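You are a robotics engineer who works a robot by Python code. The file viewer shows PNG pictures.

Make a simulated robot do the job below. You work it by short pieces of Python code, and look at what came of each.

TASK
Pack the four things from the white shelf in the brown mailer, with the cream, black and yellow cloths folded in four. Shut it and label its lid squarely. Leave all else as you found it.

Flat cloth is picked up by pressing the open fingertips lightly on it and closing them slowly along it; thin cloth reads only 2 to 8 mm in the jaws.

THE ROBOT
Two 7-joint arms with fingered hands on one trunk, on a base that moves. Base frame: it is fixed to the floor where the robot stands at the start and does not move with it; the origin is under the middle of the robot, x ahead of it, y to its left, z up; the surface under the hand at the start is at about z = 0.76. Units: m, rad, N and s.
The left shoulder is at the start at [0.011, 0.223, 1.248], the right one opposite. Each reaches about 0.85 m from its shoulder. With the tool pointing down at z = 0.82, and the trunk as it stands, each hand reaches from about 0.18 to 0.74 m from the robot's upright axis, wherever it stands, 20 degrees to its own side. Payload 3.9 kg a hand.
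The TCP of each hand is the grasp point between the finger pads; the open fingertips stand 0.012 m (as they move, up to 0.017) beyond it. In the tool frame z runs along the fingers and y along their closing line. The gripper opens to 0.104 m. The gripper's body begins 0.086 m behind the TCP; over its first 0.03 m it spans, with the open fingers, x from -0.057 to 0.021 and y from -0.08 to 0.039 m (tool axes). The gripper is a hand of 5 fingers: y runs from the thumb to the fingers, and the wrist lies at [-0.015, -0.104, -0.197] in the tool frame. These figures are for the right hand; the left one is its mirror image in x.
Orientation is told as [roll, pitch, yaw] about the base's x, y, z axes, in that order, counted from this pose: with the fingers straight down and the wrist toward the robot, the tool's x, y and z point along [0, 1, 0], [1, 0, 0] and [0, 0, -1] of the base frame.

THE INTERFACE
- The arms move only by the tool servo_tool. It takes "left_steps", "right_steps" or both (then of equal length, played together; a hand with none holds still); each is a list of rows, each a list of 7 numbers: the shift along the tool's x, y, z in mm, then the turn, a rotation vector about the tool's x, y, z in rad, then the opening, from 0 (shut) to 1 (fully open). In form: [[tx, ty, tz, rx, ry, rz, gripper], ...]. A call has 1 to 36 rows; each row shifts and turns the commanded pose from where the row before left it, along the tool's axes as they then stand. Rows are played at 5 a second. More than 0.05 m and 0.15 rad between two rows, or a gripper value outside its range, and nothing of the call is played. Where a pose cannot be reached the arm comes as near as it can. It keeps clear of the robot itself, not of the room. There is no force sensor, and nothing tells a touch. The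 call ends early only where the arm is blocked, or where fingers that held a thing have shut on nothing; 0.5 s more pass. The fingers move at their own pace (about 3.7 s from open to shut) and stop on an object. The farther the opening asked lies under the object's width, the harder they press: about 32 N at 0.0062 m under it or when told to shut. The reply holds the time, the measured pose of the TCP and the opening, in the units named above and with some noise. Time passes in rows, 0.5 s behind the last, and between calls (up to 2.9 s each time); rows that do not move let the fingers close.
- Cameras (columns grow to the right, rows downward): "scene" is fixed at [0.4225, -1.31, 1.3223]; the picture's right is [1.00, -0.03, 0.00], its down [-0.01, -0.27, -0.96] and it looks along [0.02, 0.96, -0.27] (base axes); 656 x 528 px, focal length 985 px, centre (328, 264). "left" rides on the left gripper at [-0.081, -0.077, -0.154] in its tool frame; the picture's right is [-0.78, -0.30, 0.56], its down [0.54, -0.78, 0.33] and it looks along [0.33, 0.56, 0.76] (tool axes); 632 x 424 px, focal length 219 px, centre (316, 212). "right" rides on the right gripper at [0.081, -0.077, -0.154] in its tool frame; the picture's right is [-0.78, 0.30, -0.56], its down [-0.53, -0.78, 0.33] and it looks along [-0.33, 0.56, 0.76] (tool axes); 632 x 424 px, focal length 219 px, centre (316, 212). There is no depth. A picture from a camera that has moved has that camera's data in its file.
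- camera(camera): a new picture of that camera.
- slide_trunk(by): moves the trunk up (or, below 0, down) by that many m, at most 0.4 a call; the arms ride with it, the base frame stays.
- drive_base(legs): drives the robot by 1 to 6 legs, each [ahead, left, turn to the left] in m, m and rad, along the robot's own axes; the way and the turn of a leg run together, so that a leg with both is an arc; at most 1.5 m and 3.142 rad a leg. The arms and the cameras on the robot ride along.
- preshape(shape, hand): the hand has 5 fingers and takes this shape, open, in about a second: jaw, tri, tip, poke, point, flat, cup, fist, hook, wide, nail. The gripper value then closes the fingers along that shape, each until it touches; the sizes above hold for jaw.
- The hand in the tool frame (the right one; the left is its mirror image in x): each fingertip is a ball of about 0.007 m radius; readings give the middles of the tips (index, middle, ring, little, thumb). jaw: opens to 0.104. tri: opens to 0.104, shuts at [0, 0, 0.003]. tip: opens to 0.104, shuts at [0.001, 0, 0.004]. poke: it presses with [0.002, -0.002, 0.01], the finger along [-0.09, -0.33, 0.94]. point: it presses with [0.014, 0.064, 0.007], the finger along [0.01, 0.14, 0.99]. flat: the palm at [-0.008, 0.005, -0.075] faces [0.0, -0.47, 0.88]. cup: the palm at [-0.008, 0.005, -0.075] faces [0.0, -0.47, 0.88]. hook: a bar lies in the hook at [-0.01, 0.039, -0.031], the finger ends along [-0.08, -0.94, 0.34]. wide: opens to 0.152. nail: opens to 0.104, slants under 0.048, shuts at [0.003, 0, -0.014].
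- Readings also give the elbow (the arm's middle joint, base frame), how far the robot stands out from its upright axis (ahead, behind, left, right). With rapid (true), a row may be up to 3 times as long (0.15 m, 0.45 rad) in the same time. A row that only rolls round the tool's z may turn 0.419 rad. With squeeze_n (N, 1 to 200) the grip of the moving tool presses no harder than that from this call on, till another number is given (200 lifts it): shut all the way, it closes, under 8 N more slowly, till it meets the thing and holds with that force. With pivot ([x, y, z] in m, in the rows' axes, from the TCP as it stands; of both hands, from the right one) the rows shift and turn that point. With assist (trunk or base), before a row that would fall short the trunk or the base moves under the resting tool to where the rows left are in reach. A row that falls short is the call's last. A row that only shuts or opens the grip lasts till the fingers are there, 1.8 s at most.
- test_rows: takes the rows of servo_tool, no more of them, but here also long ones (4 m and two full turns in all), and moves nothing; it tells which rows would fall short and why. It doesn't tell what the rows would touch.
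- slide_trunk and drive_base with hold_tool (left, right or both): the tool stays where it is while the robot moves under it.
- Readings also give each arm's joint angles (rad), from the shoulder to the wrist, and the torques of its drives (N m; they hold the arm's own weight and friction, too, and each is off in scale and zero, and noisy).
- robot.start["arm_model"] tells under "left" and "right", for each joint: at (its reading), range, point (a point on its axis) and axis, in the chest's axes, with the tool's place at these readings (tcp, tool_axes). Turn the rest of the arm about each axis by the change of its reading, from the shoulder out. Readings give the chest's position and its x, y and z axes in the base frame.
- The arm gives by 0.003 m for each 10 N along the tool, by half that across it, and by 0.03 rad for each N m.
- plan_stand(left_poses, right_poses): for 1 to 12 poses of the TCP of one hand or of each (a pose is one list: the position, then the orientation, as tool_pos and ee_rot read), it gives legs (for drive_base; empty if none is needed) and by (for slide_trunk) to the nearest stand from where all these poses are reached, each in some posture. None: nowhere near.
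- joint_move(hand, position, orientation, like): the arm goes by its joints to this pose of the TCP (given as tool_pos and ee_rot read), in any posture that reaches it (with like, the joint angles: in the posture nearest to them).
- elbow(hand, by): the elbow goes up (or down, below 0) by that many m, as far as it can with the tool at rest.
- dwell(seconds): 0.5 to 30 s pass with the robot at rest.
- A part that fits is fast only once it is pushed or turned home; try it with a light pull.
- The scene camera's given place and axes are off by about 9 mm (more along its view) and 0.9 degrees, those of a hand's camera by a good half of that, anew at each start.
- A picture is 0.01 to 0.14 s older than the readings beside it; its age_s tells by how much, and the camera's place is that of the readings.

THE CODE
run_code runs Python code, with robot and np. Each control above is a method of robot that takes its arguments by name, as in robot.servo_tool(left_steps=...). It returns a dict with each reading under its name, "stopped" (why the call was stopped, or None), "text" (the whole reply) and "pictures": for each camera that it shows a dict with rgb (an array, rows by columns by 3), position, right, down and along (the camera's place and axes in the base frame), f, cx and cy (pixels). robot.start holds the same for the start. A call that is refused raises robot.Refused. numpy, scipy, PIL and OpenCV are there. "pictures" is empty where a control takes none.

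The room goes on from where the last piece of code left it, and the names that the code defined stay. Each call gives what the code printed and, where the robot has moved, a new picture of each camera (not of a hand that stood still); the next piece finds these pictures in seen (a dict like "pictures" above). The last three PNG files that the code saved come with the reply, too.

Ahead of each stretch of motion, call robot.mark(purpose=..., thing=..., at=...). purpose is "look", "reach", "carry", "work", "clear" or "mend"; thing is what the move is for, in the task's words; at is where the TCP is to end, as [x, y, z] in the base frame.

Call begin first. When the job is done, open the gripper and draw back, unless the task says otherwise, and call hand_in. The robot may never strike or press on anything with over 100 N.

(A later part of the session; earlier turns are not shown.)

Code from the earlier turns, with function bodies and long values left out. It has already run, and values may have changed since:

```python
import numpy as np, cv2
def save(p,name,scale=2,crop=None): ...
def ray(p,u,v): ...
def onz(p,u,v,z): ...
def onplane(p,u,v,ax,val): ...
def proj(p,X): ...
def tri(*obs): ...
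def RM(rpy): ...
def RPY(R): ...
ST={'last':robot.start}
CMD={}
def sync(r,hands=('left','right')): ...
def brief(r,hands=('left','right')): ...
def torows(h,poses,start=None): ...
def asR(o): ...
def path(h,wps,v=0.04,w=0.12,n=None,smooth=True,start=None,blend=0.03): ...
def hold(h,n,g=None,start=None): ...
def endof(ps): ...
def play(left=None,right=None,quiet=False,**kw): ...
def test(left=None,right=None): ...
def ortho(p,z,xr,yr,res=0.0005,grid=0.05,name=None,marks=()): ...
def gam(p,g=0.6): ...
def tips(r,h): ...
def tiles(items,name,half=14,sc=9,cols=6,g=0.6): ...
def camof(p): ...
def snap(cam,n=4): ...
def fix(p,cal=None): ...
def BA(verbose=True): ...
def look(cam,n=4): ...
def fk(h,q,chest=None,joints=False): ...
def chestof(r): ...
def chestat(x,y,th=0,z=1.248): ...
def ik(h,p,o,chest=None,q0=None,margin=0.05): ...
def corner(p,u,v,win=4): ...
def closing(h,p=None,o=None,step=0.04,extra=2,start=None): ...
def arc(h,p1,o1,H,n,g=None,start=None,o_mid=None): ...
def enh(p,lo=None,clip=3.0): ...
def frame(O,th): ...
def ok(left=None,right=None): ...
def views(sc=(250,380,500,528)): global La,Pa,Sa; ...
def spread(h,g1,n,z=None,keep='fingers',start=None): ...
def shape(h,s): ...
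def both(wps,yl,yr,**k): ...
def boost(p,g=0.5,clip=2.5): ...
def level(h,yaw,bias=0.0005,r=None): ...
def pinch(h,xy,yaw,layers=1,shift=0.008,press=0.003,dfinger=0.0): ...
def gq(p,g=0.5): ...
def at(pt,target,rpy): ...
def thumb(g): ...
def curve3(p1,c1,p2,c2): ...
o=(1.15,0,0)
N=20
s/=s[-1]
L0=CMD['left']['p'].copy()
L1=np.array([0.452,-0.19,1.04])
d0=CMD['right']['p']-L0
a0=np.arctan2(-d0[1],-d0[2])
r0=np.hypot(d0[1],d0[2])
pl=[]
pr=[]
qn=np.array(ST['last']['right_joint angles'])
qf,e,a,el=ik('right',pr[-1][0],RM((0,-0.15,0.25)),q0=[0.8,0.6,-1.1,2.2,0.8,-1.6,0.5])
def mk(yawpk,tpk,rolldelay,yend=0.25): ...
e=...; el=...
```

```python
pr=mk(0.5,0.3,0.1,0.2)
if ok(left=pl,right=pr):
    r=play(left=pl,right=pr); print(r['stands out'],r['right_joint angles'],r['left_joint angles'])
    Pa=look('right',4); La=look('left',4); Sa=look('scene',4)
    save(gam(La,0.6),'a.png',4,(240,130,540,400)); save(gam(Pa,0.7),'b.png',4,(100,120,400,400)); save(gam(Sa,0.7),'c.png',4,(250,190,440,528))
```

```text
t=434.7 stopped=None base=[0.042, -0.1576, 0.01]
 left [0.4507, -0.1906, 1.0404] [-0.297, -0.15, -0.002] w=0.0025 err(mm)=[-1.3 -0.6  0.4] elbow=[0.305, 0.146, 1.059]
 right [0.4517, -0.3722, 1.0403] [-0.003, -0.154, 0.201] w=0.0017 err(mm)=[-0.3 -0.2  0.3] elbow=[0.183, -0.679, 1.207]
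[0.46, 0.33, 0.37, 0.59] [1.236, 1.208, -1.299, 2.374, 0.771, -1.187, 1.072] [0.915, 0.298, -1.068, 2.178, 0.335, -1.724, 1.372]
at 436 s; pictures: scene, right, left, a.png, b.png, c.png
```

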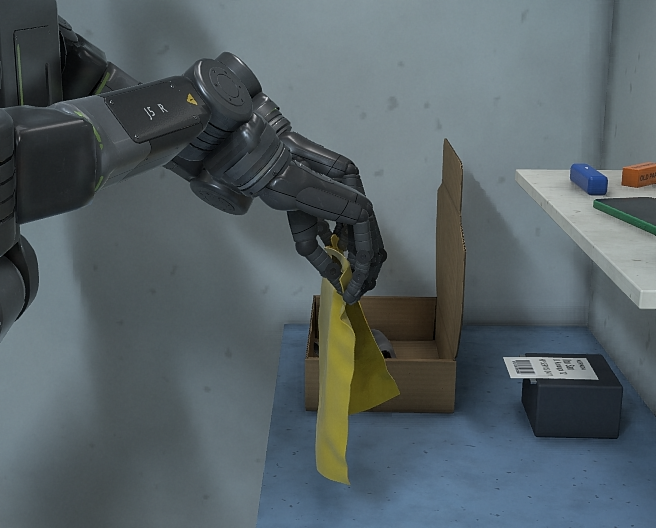

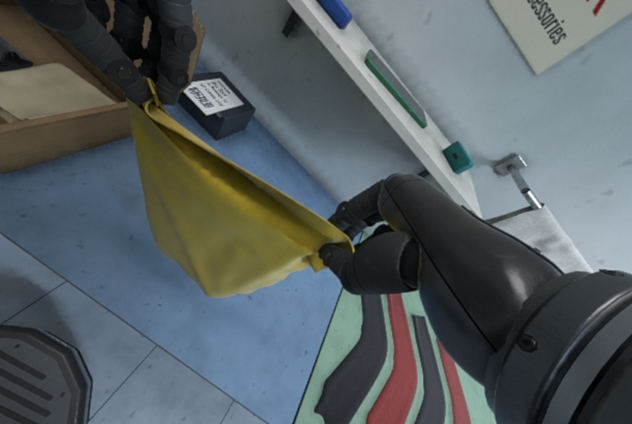

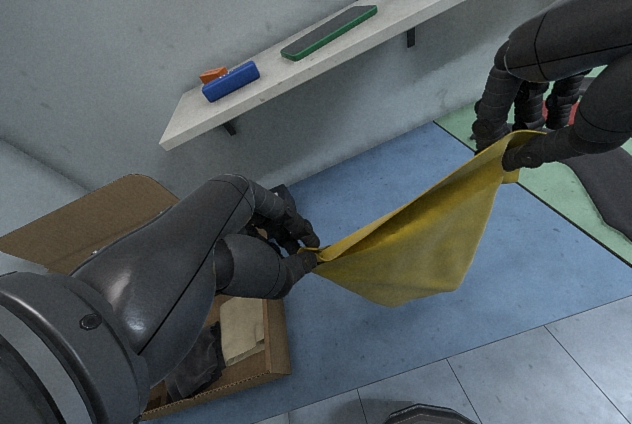

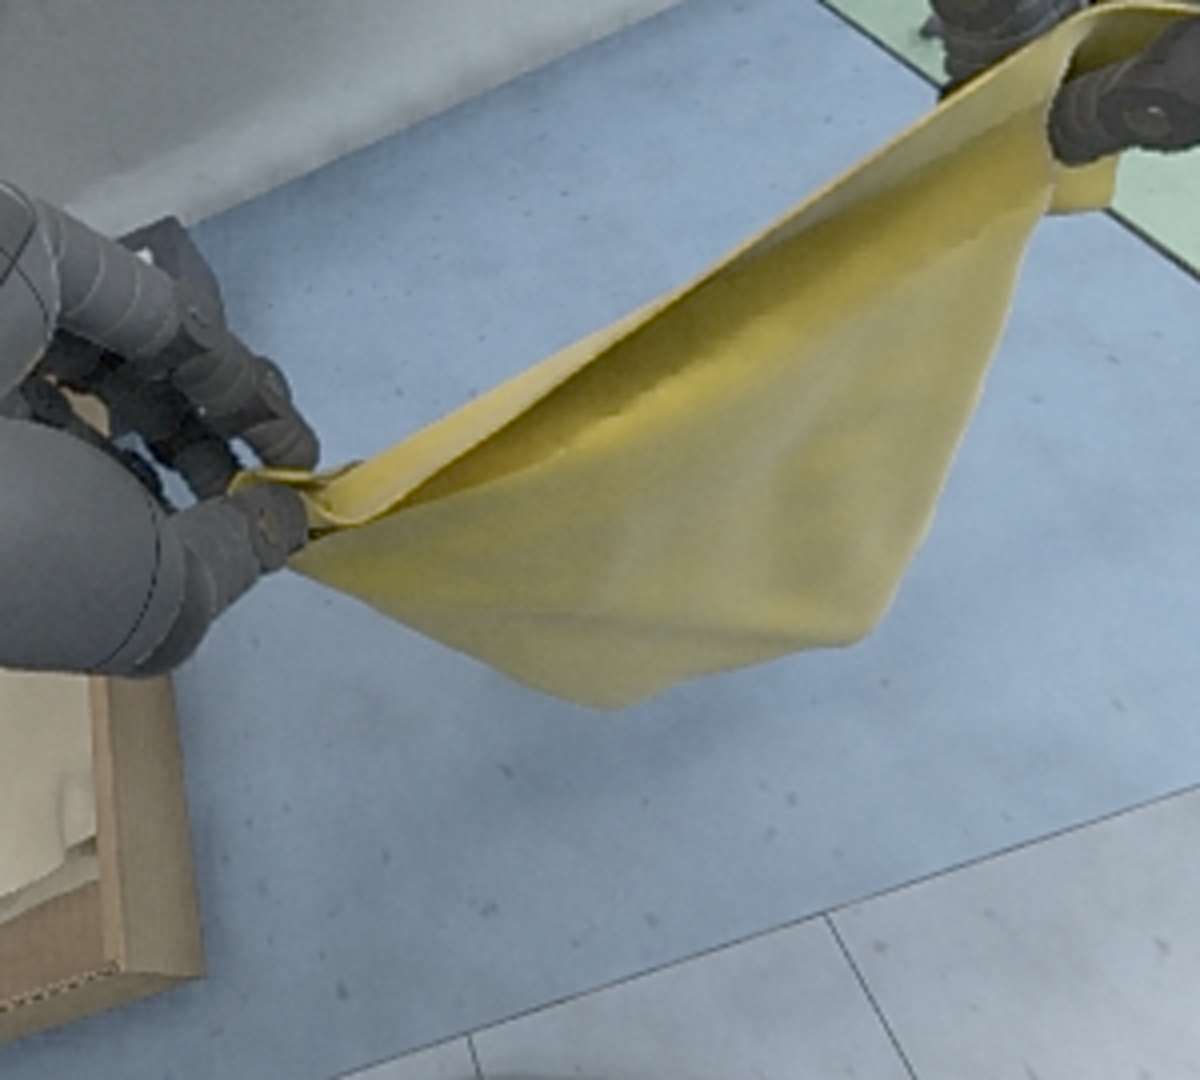

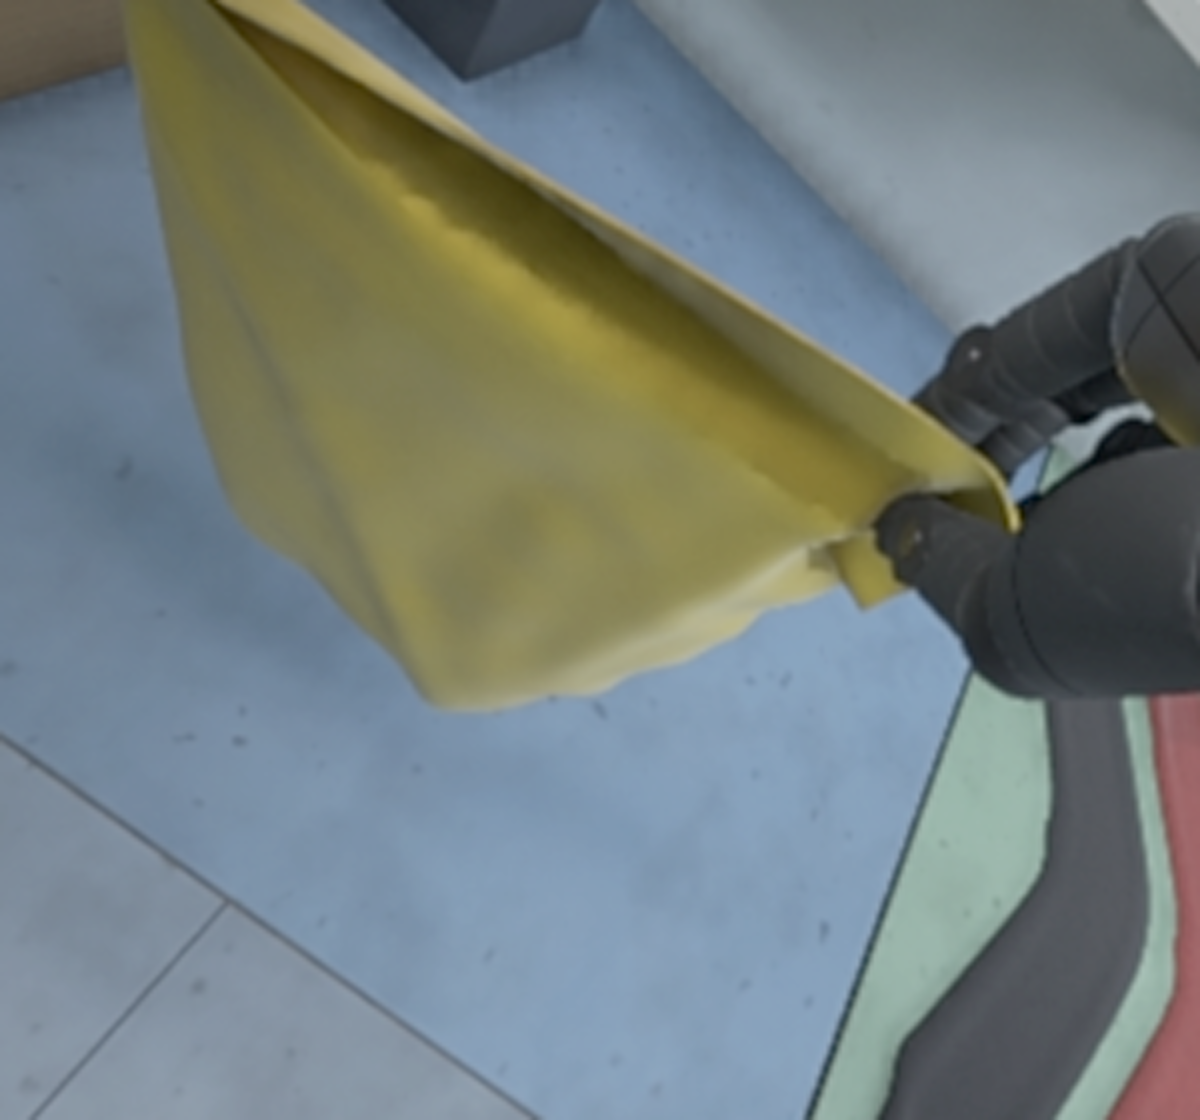

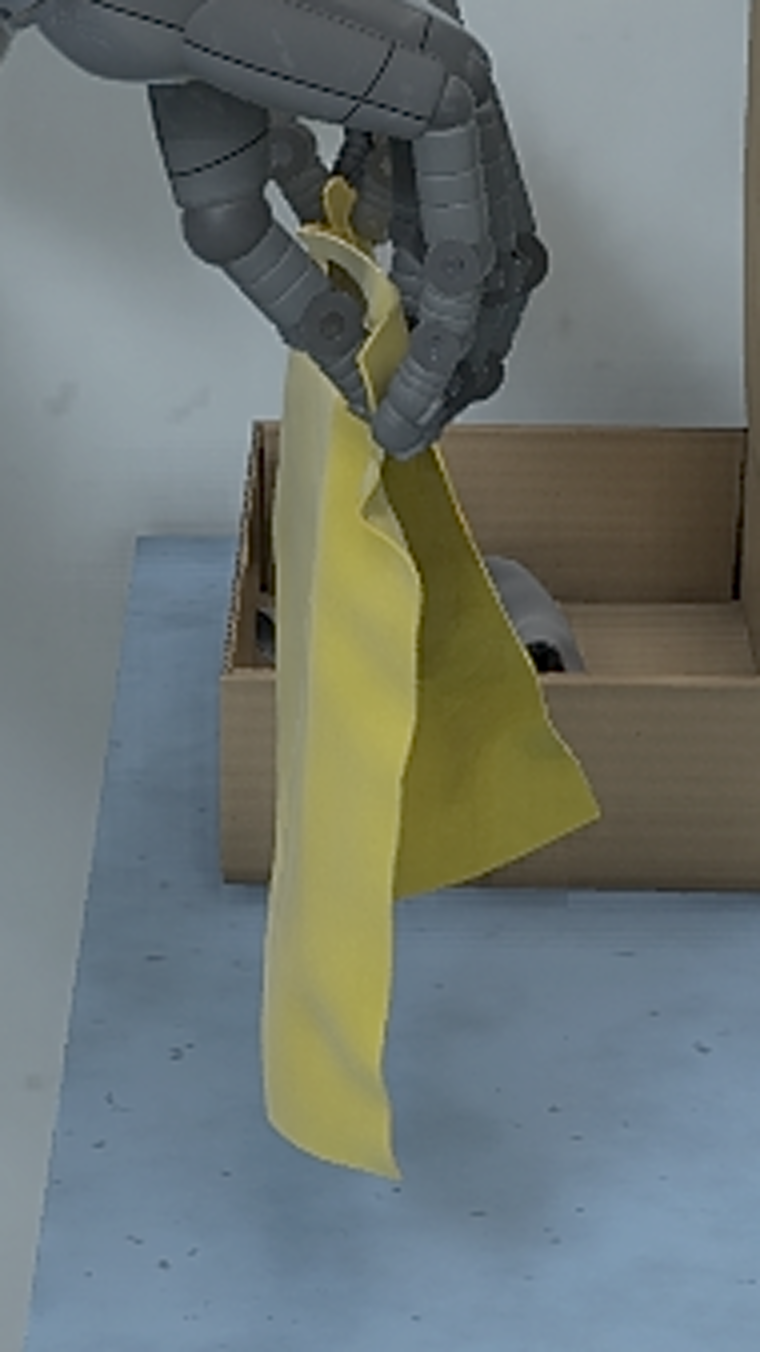

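```python
Lshelf2=La; Rshelf2=Pa
print('fold L',tri((La,392,307.5),(Pa,158,247)))
print('fold R',tri((La,457,289.5),(Pa,208,296),(Sa,317,470)))
o_,d_=ray(Sa,399.8,393.8)
for y in (-0.12,-0.15,-0.18,-0.21,-0.24,-0.27):
    X=o_+d_*(y-o_[1])/d_[1]; print('B?',X.round(3),np.linalg.norm(X-np.array([0.451,-0.19,1.032])).round(3),proj(La,X).round(0),proj(Pa,X).round(0))
o_,d_=ray(Sa,350,485)
for y in (-0.33,-0.35,-0.37,-0.39,-0.41):
    X=o_+d_*(y-o_[1])/d_[1]; print('A?',X.round(3),proj(La,X).round(0),proj(Pa,X).round(0))
save(gam(La,0.6),'a.png',12,(280,225,380,300)); save(gam(Pa,0.7),'b.png',10,(100,60,220,160))
```

```text
fold L (array([ 0.4401, -0.2446,  0.8292]), [array([-0.2, -0.8]), array([-0.9,  0.5])])
fold R (array([ 0.4306, -0.3402,  0.8257]), [array([-0.8, -0.2]), array([0. , 0.9]), array([ 0.1, -0.2])])
B? [ 0.54 -0.12  0.82] 0.24 [306. 281.] [146. 154.]
B? [ 0.537 -0.15   0.833] 0.221 [318. 274.] [161. 164.]
B? [ 0.534 -0.18   0.846] 0.204 [332. 266.] [177. 174.]
B? [ 0.531 -0.21   0.858] 0.192 [346. 258.] [193. 185.]
B? [ 0.528 -0.24   0.871] 0.185 [361. 249.] [210. 195.]
B? [ 0.525 -0.27   0.884] 0.184 [378. 239.] [227. 206.]
A? [ 0.467 -0.33   0.802] [434. 276.] [215. 276.]
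A? [ 0.466 -0.35   0.813] [446. 269.] [227. 283.]
A? [ 0.465 -0.37   0.823] [459. 262.] [239. 290.]
A? [ 0.464 -0.39   0.834] [473. 255.] [251. 297.]
A? [ 0.463 -0.41   0.845] [488. 247.] [263. 304.]
at 436 s; pictures: a.png, b.png
```

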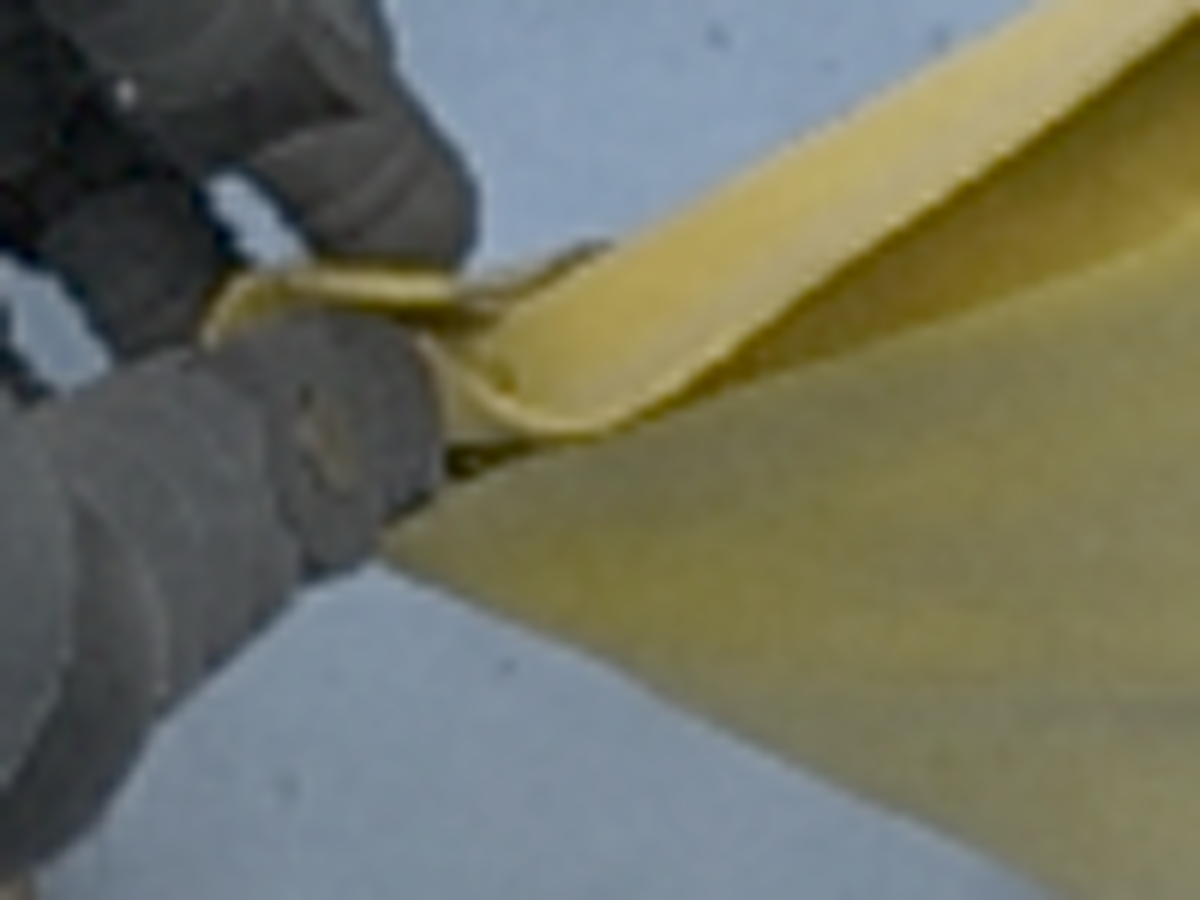

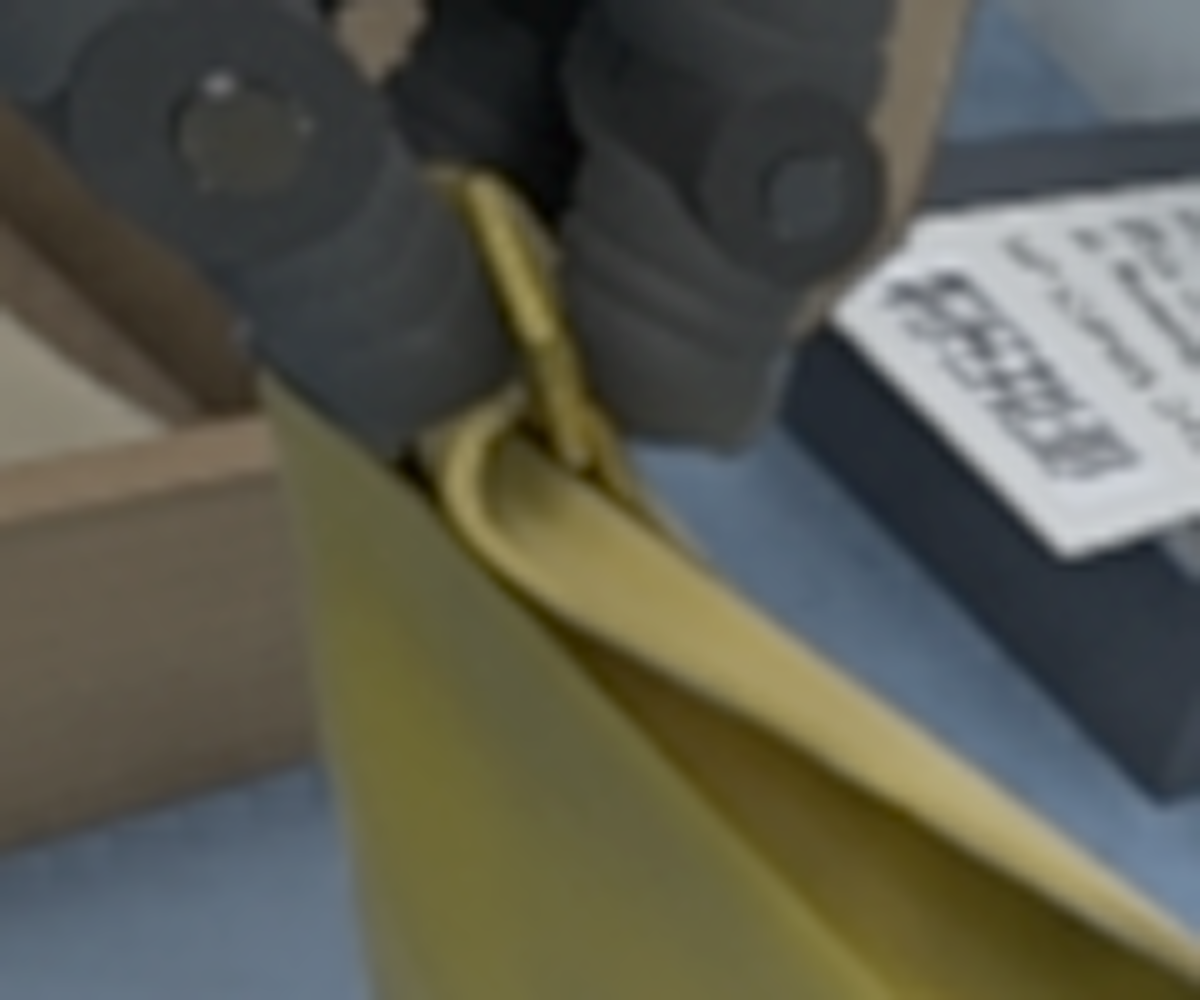

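```python
yl,yr=-0.205,-0.385
def wp(h,y,L): return [((x,y,z),((-0.3 if h=='left' else 0),pt,(0.15 if h=='left' else 0.1))) for x,z,pt in L]
Lw=[(0.56,1.02,-0.2),(0.622,0.995,-0.25),(0.612,0.965,-0.25),(0.50,0.865,-0.3),(0.415,0.80,-0.4)]
pl=path('left',wp('left',yl,Lw),v=0.018,blend=0.012); pr=path('right',wp('right',yr,Lw),n=len(pl),v=0.018,blend=0.012)
print(len(pl),np.round([np.linalg.norm(a[0]-b[0]) for a,b in zip(pl,pr)],3))
print(ok(left=pl,right=pr))
# shelf front edge from the two hand cameras and the scene
print(tri((Lshelf2,166,150),(Sa,516,179)),tri((Lshelf2,159,143),(Sa,515.5,169.5)))
print(onz(Sa,640,293,1.098))
```

```text
28 [0.182 0.182 0.181 0.181 0.181 0.18  0.18  0.18  0.18  0.18  0.18  0.18  0.18  0.18  0.18  0.18  0.18  0.18  0.18  0.18  0.18  0.18  0.18  0.18  0.18  0.18
 0.18  0.18 ]
True
(array([ 0.6948, -0.0317,  1.0865]), [array([0., 0.]), array([ 0., -0.])]) (array([ 0.6931, -0.0332,  1.0996]), [array([0.1, 0.1]), array([ 0. , -0.2])])
[ 0.678  -0.5788  1.098 ]
at 436 s; pictures: scene
```

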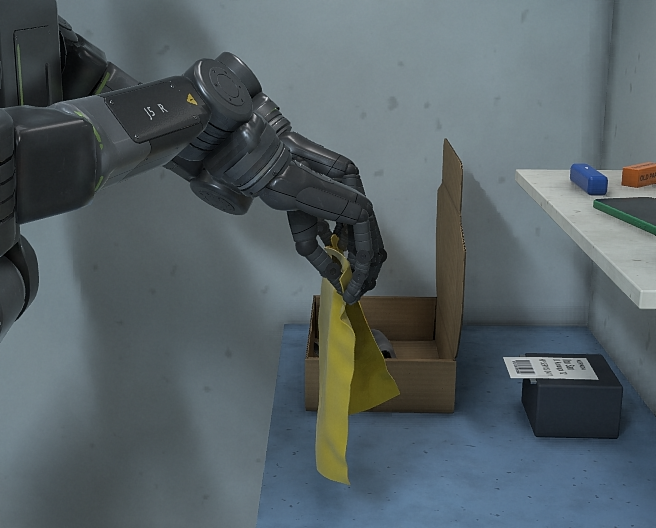

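```python
robot.mark(purpose='mend',thing='yellow cloth: lay it out flat',at=[0.50,-0.205,0.868])
Lw=[(0.56,1.02,-0.2),(0.622,0.995,-0.25),(0.612,0.965,-0.25),(0.50,0.868,-0.3)]
pl=path('left',wp('left',yl,Lw),v=0.017,blend=0.012); pr=path('right',wp('right',yr,Lw),n=len(pl),v=0.017,blend=0.012)
r=play(left=pl,right=pr)
Pa=look('right',4); La=look('left',4); Sa=look('scene',4)
save(gam(Sa,0.7),'c.png',4,(330,330,600,528))
```

```text
t=441.1 stopped=None base=[0.042, -0.1576, 0.01]
 left [0.4989, -0.2048, 0.8682] [-0.297, -0.297, 0.148] w=0.0025 err(mm)=[-1.1  0.2  0.2] elbow=[0.248, 0.135, 0.995]
 right [0.4998, -0.3854, 0.868] [-0.003, -0.297, 0.105] w=0.0017 err(mm)=[-0.2 -0.4  0. ] elbow=[0.183, -0.654, 1.121]
at 441 s; pictures: scene, right, left, c.png
```

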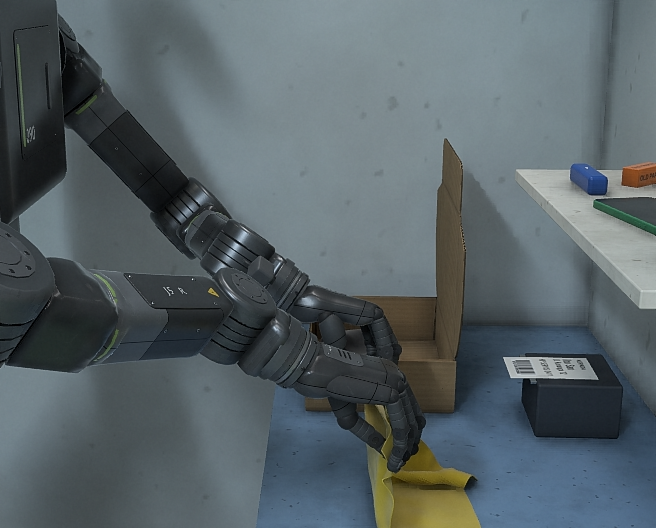

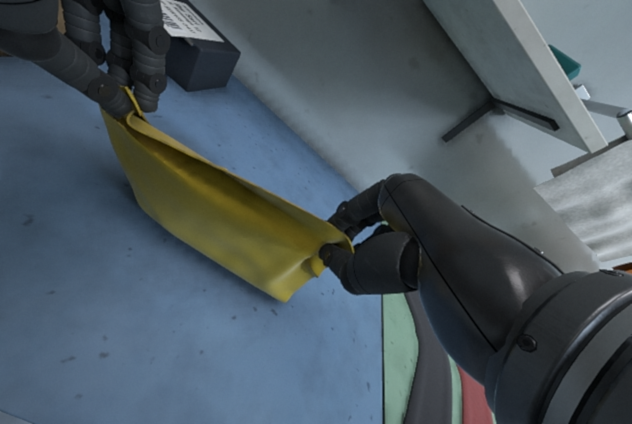

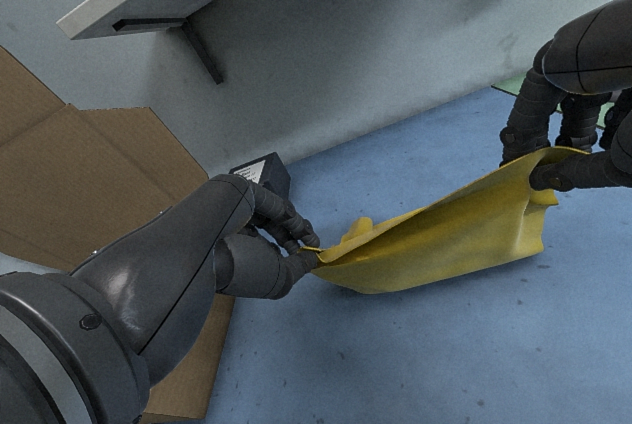

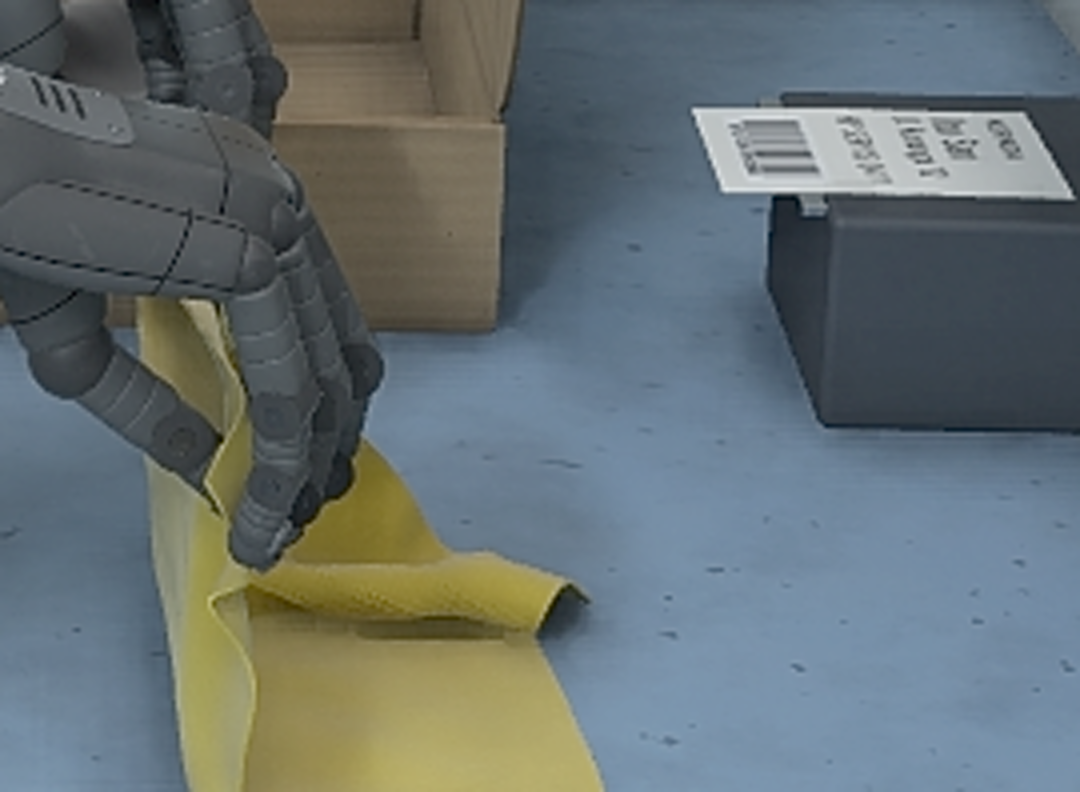

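```python
robot.mark(purpose='mend',thing='yellow cloth: lay it out flat',at=[0.42,-0.205,0.795])
Lw=[(0.455,0.826,-0.35),(0.42,0.795,-0.4)]
pl=path('left',wp('left',yl,Lw),v=0.015,blend=0.01); pr=path('right',wp('right',yr,Lw),n=len(pl),v=0.015,blend=0.01)
c=endof(pl); pl+=[(c['p']+np.array([-0.001*i,0,0.001*i]),c['R'],0.055*i) for i in range(1,6)]
pl+=path('left',[((0.40,-0.195,0.815),(-0.25,-0.35,0.05),0.42),((0.405,-0.19,0.845),(-0.1,-0.15,-0.6),0.42),((0.42,-0.20,0.845),(0,-0.02,-1.5),0.42)],v=0.015,w=0.125,start=endof(pl),blend=0.008)
q=None
for p,R,g in pl: q,e,a,el=ik('left',p,R,q0=q)
print(len(pl),el)
if ok(left=pl,right=pr):
    r=play(left=pl,right=pr); print(r['stands out'])
    Pa=look('right',4); La=look('left',4); Sa=look('scene',4)
    save(gam(Sa,0.7),'c.png',4,(250,370,520,528)); ortho(gq(La,0.7),0.764,(0.35,0.68),(-0.44,-0.12),res=0.0004,name='a.png'); ortho(gq(Pa,0.7),0.764,(0.35,0.68),(-0.44,-0.12),res=0.0004,name='b.png')
```

```text
30 [0.3568 0.1637 1.1889]
t=447.5 stopped=None base=[0.042, -0.1576, 0.01]
 left [0.4192, -0.1997, 0.845] [0.0, -0.021, -1.496] w=0.0420 err(mm)=[-0.8  0.3  0. ] elbow=[0.36, 0.16, 1.2]
 right [0.4206, -0.3854, 0.7955] [-0.002, -0.398, 0.101] w=0.0015 err(mm)=[ 0.6 -0.4  0.5] elbow=[0.135, -0.655, 1.086]
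[0.44, 0.33, 0.39, 0.57]
at 448 s; pictures: scene, right, left, c.png, a.png, b.png
```

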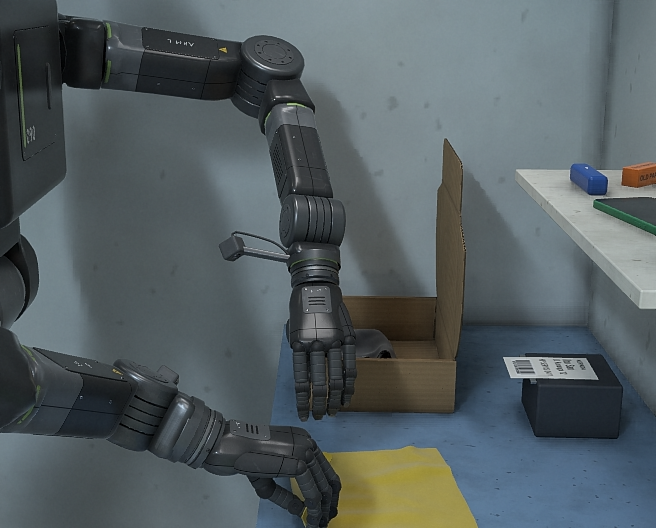

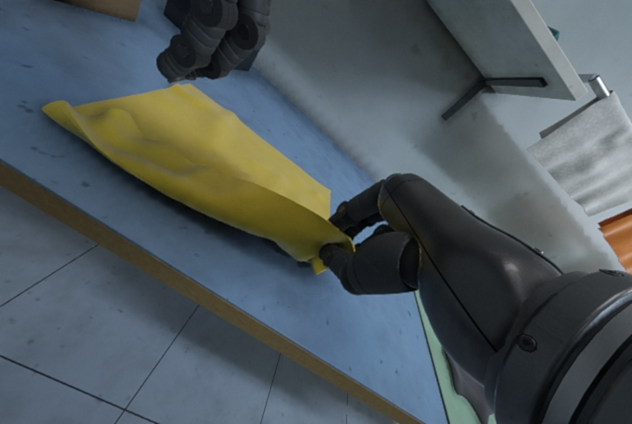

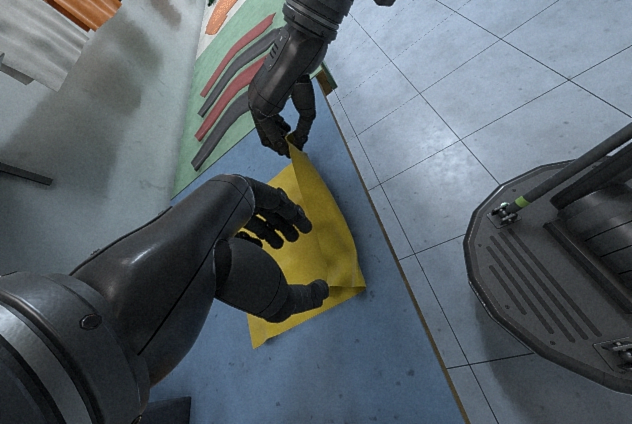

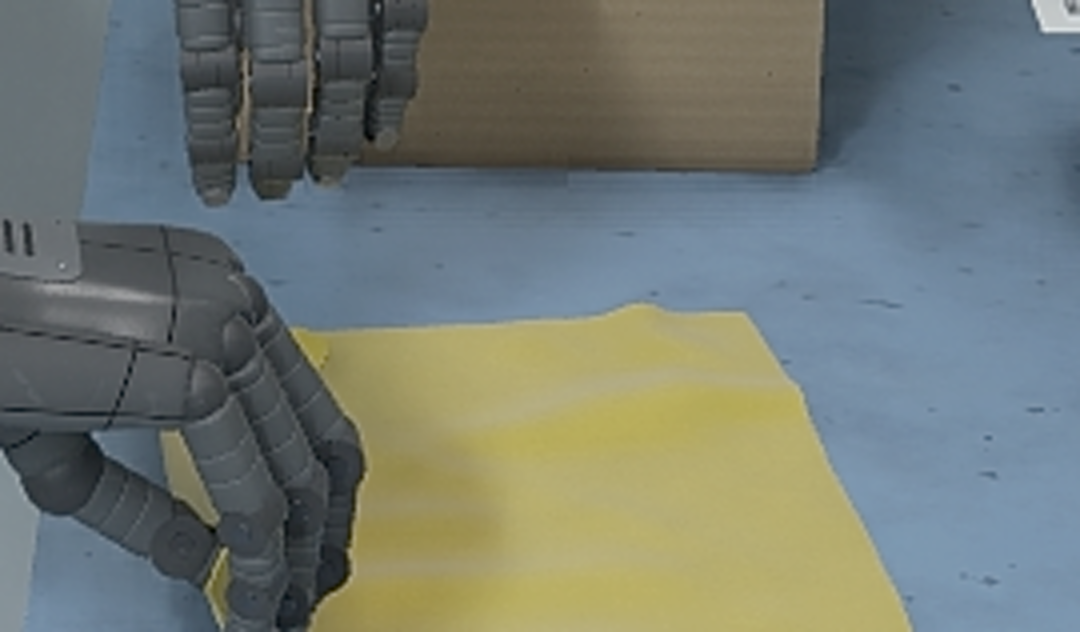

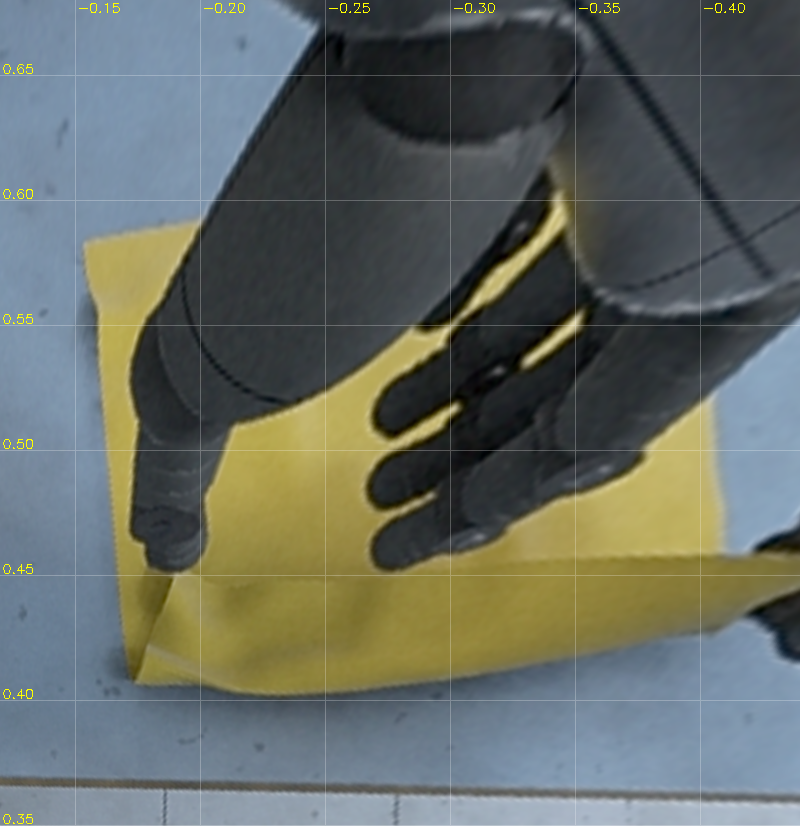

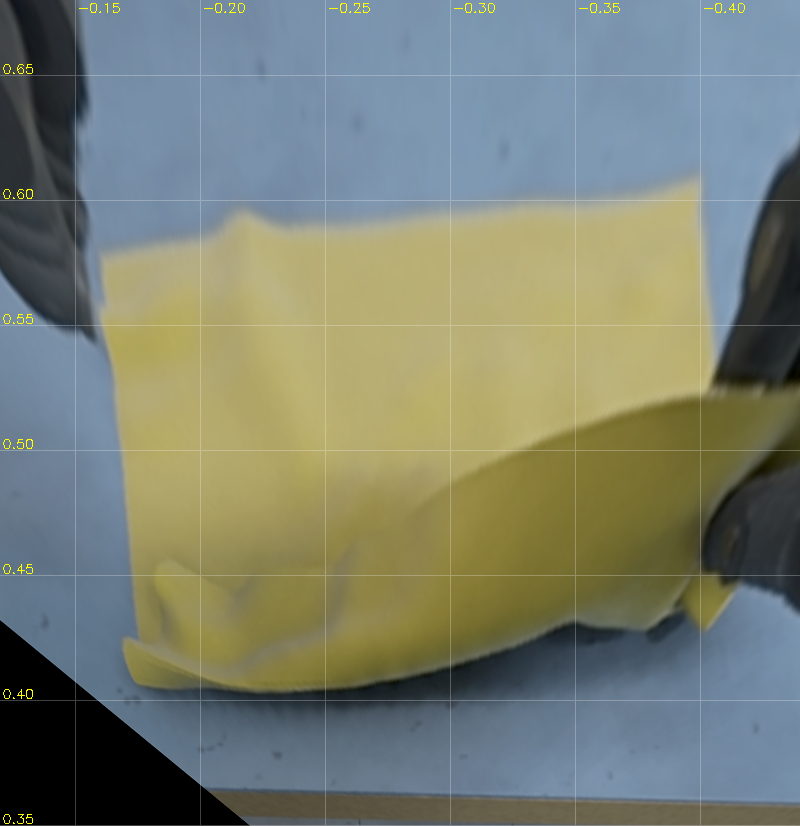

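```python
save(gam(La,0.7),'a.png',12,(290,235,385,315)); save(gam(Pa,0.7),'b.png',9,(30,80,170,190))
print('B',onz(La,253.7,348.3,0.761).round(4),onz(Sa,436.5,448,0.761).round(4),onz(Pa,190,84,0.761).round(4))
print('A',onz(Pa,330.5,190.5,0.761).round(4))
print(ST['last']['left_joint angles'])
```

```text
B [ 0.5854 -0.1544  0.761 ] [ 0.5853 -0.1565  0.761 ] [ 0.5827 -0.1579  0.761 ]
A [ 0.6151 -0.4006  0.761 ]
[1.459, 0.34, -2.093, 1.658, 1.571, -0.368, -0.253]
at 448 s; pictures: a.png, b.png
```

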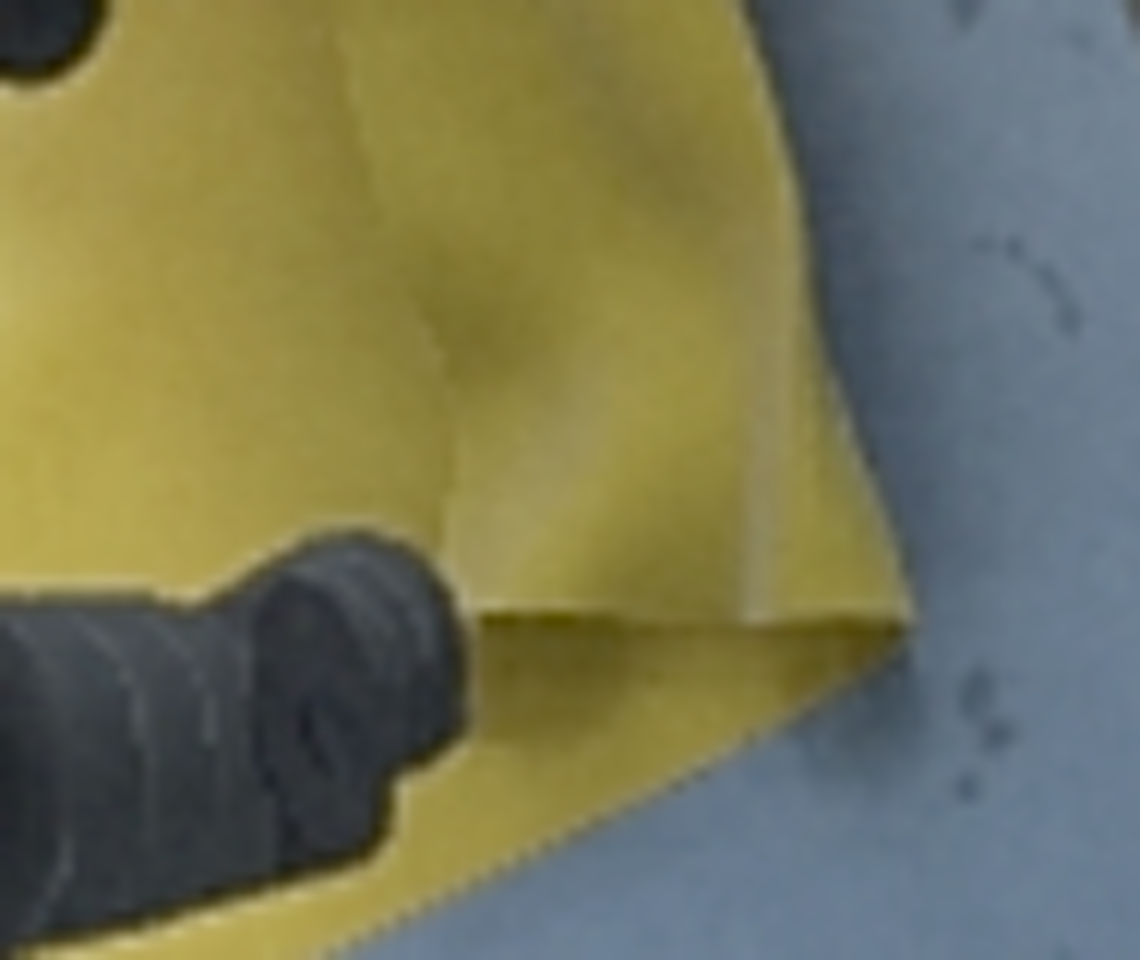

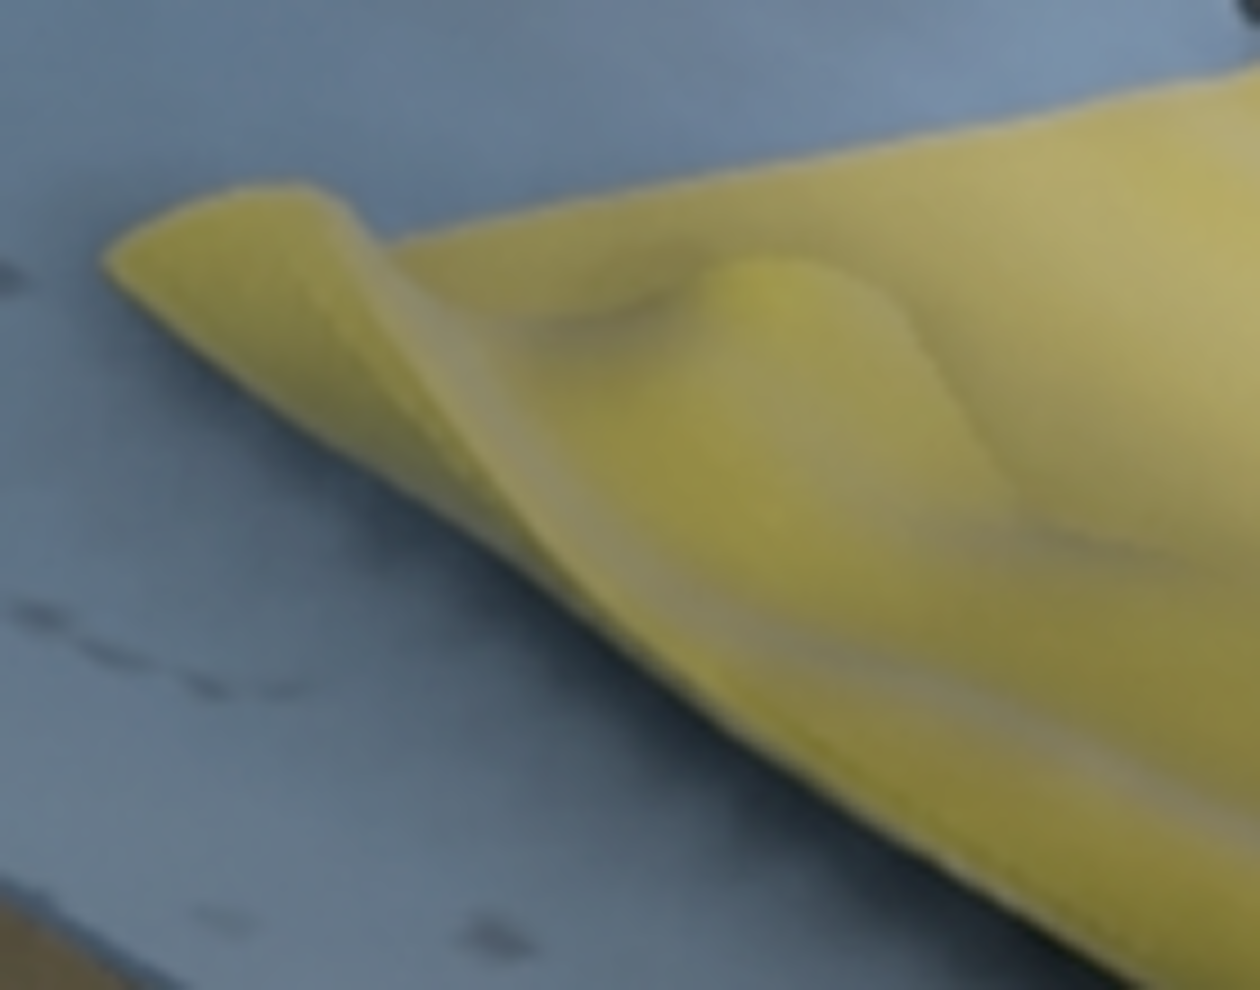

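```python
Hl=[(290+a/12,235+b/12) for a,b in [(915,622),(830,620),(755,622),(640,622),(560,612),(450,610),(440,540),(455,420),(390,230),(335,30)]]
Hp=[(30+a/9,80+b/9) for a,b in [(105,262),(200,200),(320,188),(400,265),(520,320),(640,300),(740,258),(830,265),(910,315),(1020,500),(1170,555)]]
_=curve3(Pa,Hp,La,Hl)
```

```text
(42, 109) [ 0.4075 -0.1738  0.7635] 0.4
(52, 102) [ 0.4118 -0.175   0.7692] 0.4
(66, 101) [ 0.4178 -0.1768  0.7711] 0.2
(74, 109) [ 0.4219 -0.1787  0.7652] 0.4
(88, 116) [ 0.4287 -0.1815  0.7611] 0.7
(101, 113) [ 0.4358 -0.1841  0.7641] 0.1
(112, 109) [ 0.4415 -0.1863  0.7693] 0.3
(122, 109) [ 0.4476 -0.1885  0.7696] 0.6
(131, 115) [ 0.443  -0.199   0.7743] 0.0
(143, 136) [ 0.4489 -0.2079  0.7596] 0.0
(160, 142) [ 0.4444 -0.224   0.7689] 0.4
at 448 s; pictures: none, as the robot has not moved
```

```python
robot.mark(purpose='reach',thing='yellow cloth: left corner of the turned edge',at=[0.437,-0.235,0.825])
pl=path('left',[((0.437,-0.235,0.825),(0,0.1,0),0.42)],w=0.125)
pr=path('right',[((0.412,-0.380,0.842),(0,-0.15,0.1))],n=len(pl))
q=None
for p,R,g in pl: q,e,a,el=ik('left',p,R,q0=q)
print(len(pl),el,q.round(2))
if ok(left=pl,right=pr):
    r=play(left=pl,right=pr); print(r['stands out'],r['left_joint angles'])
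    Pa=look('right',6); La=look('left',6); Sa=look('scene',4)
    save(gam(La,0.7),'a.png',4,(230,130,530,390)); save(gam(Pa,0.7),'b.png',4,(50,70,360,310))
```

```text
14 [0.3271 0.0794 1.0713] [ 1.02  0.1  -1.64  1.6   0.46 -1.47  1.6 ]
t=450.8 stopped=None base=[0.042, -0.1576, 0.01]
 left [0.4361, -0.2345, 0.8248] [0.007, 0.098, 0.003] w=0.0420 err(mm)=[-0.9  0.5 -0.2] elbow=[0.332, 0.079, 1.081]
 right [0.4122, -0.3803, 0.8428] [0.0, -0.15, 0.105] w=0.0015 err(mm)=[ 0.2 -0.3  0.8] elbow=[0.157, -0.666, 1.122]
[0.46, 0.33, 0.29, 0.58] [1.051, 0.098, -1.681, 1.606, 0.487, -1.464, 1.632]
at 451 s; pictures: scene, right, left, a.png, b.png
```

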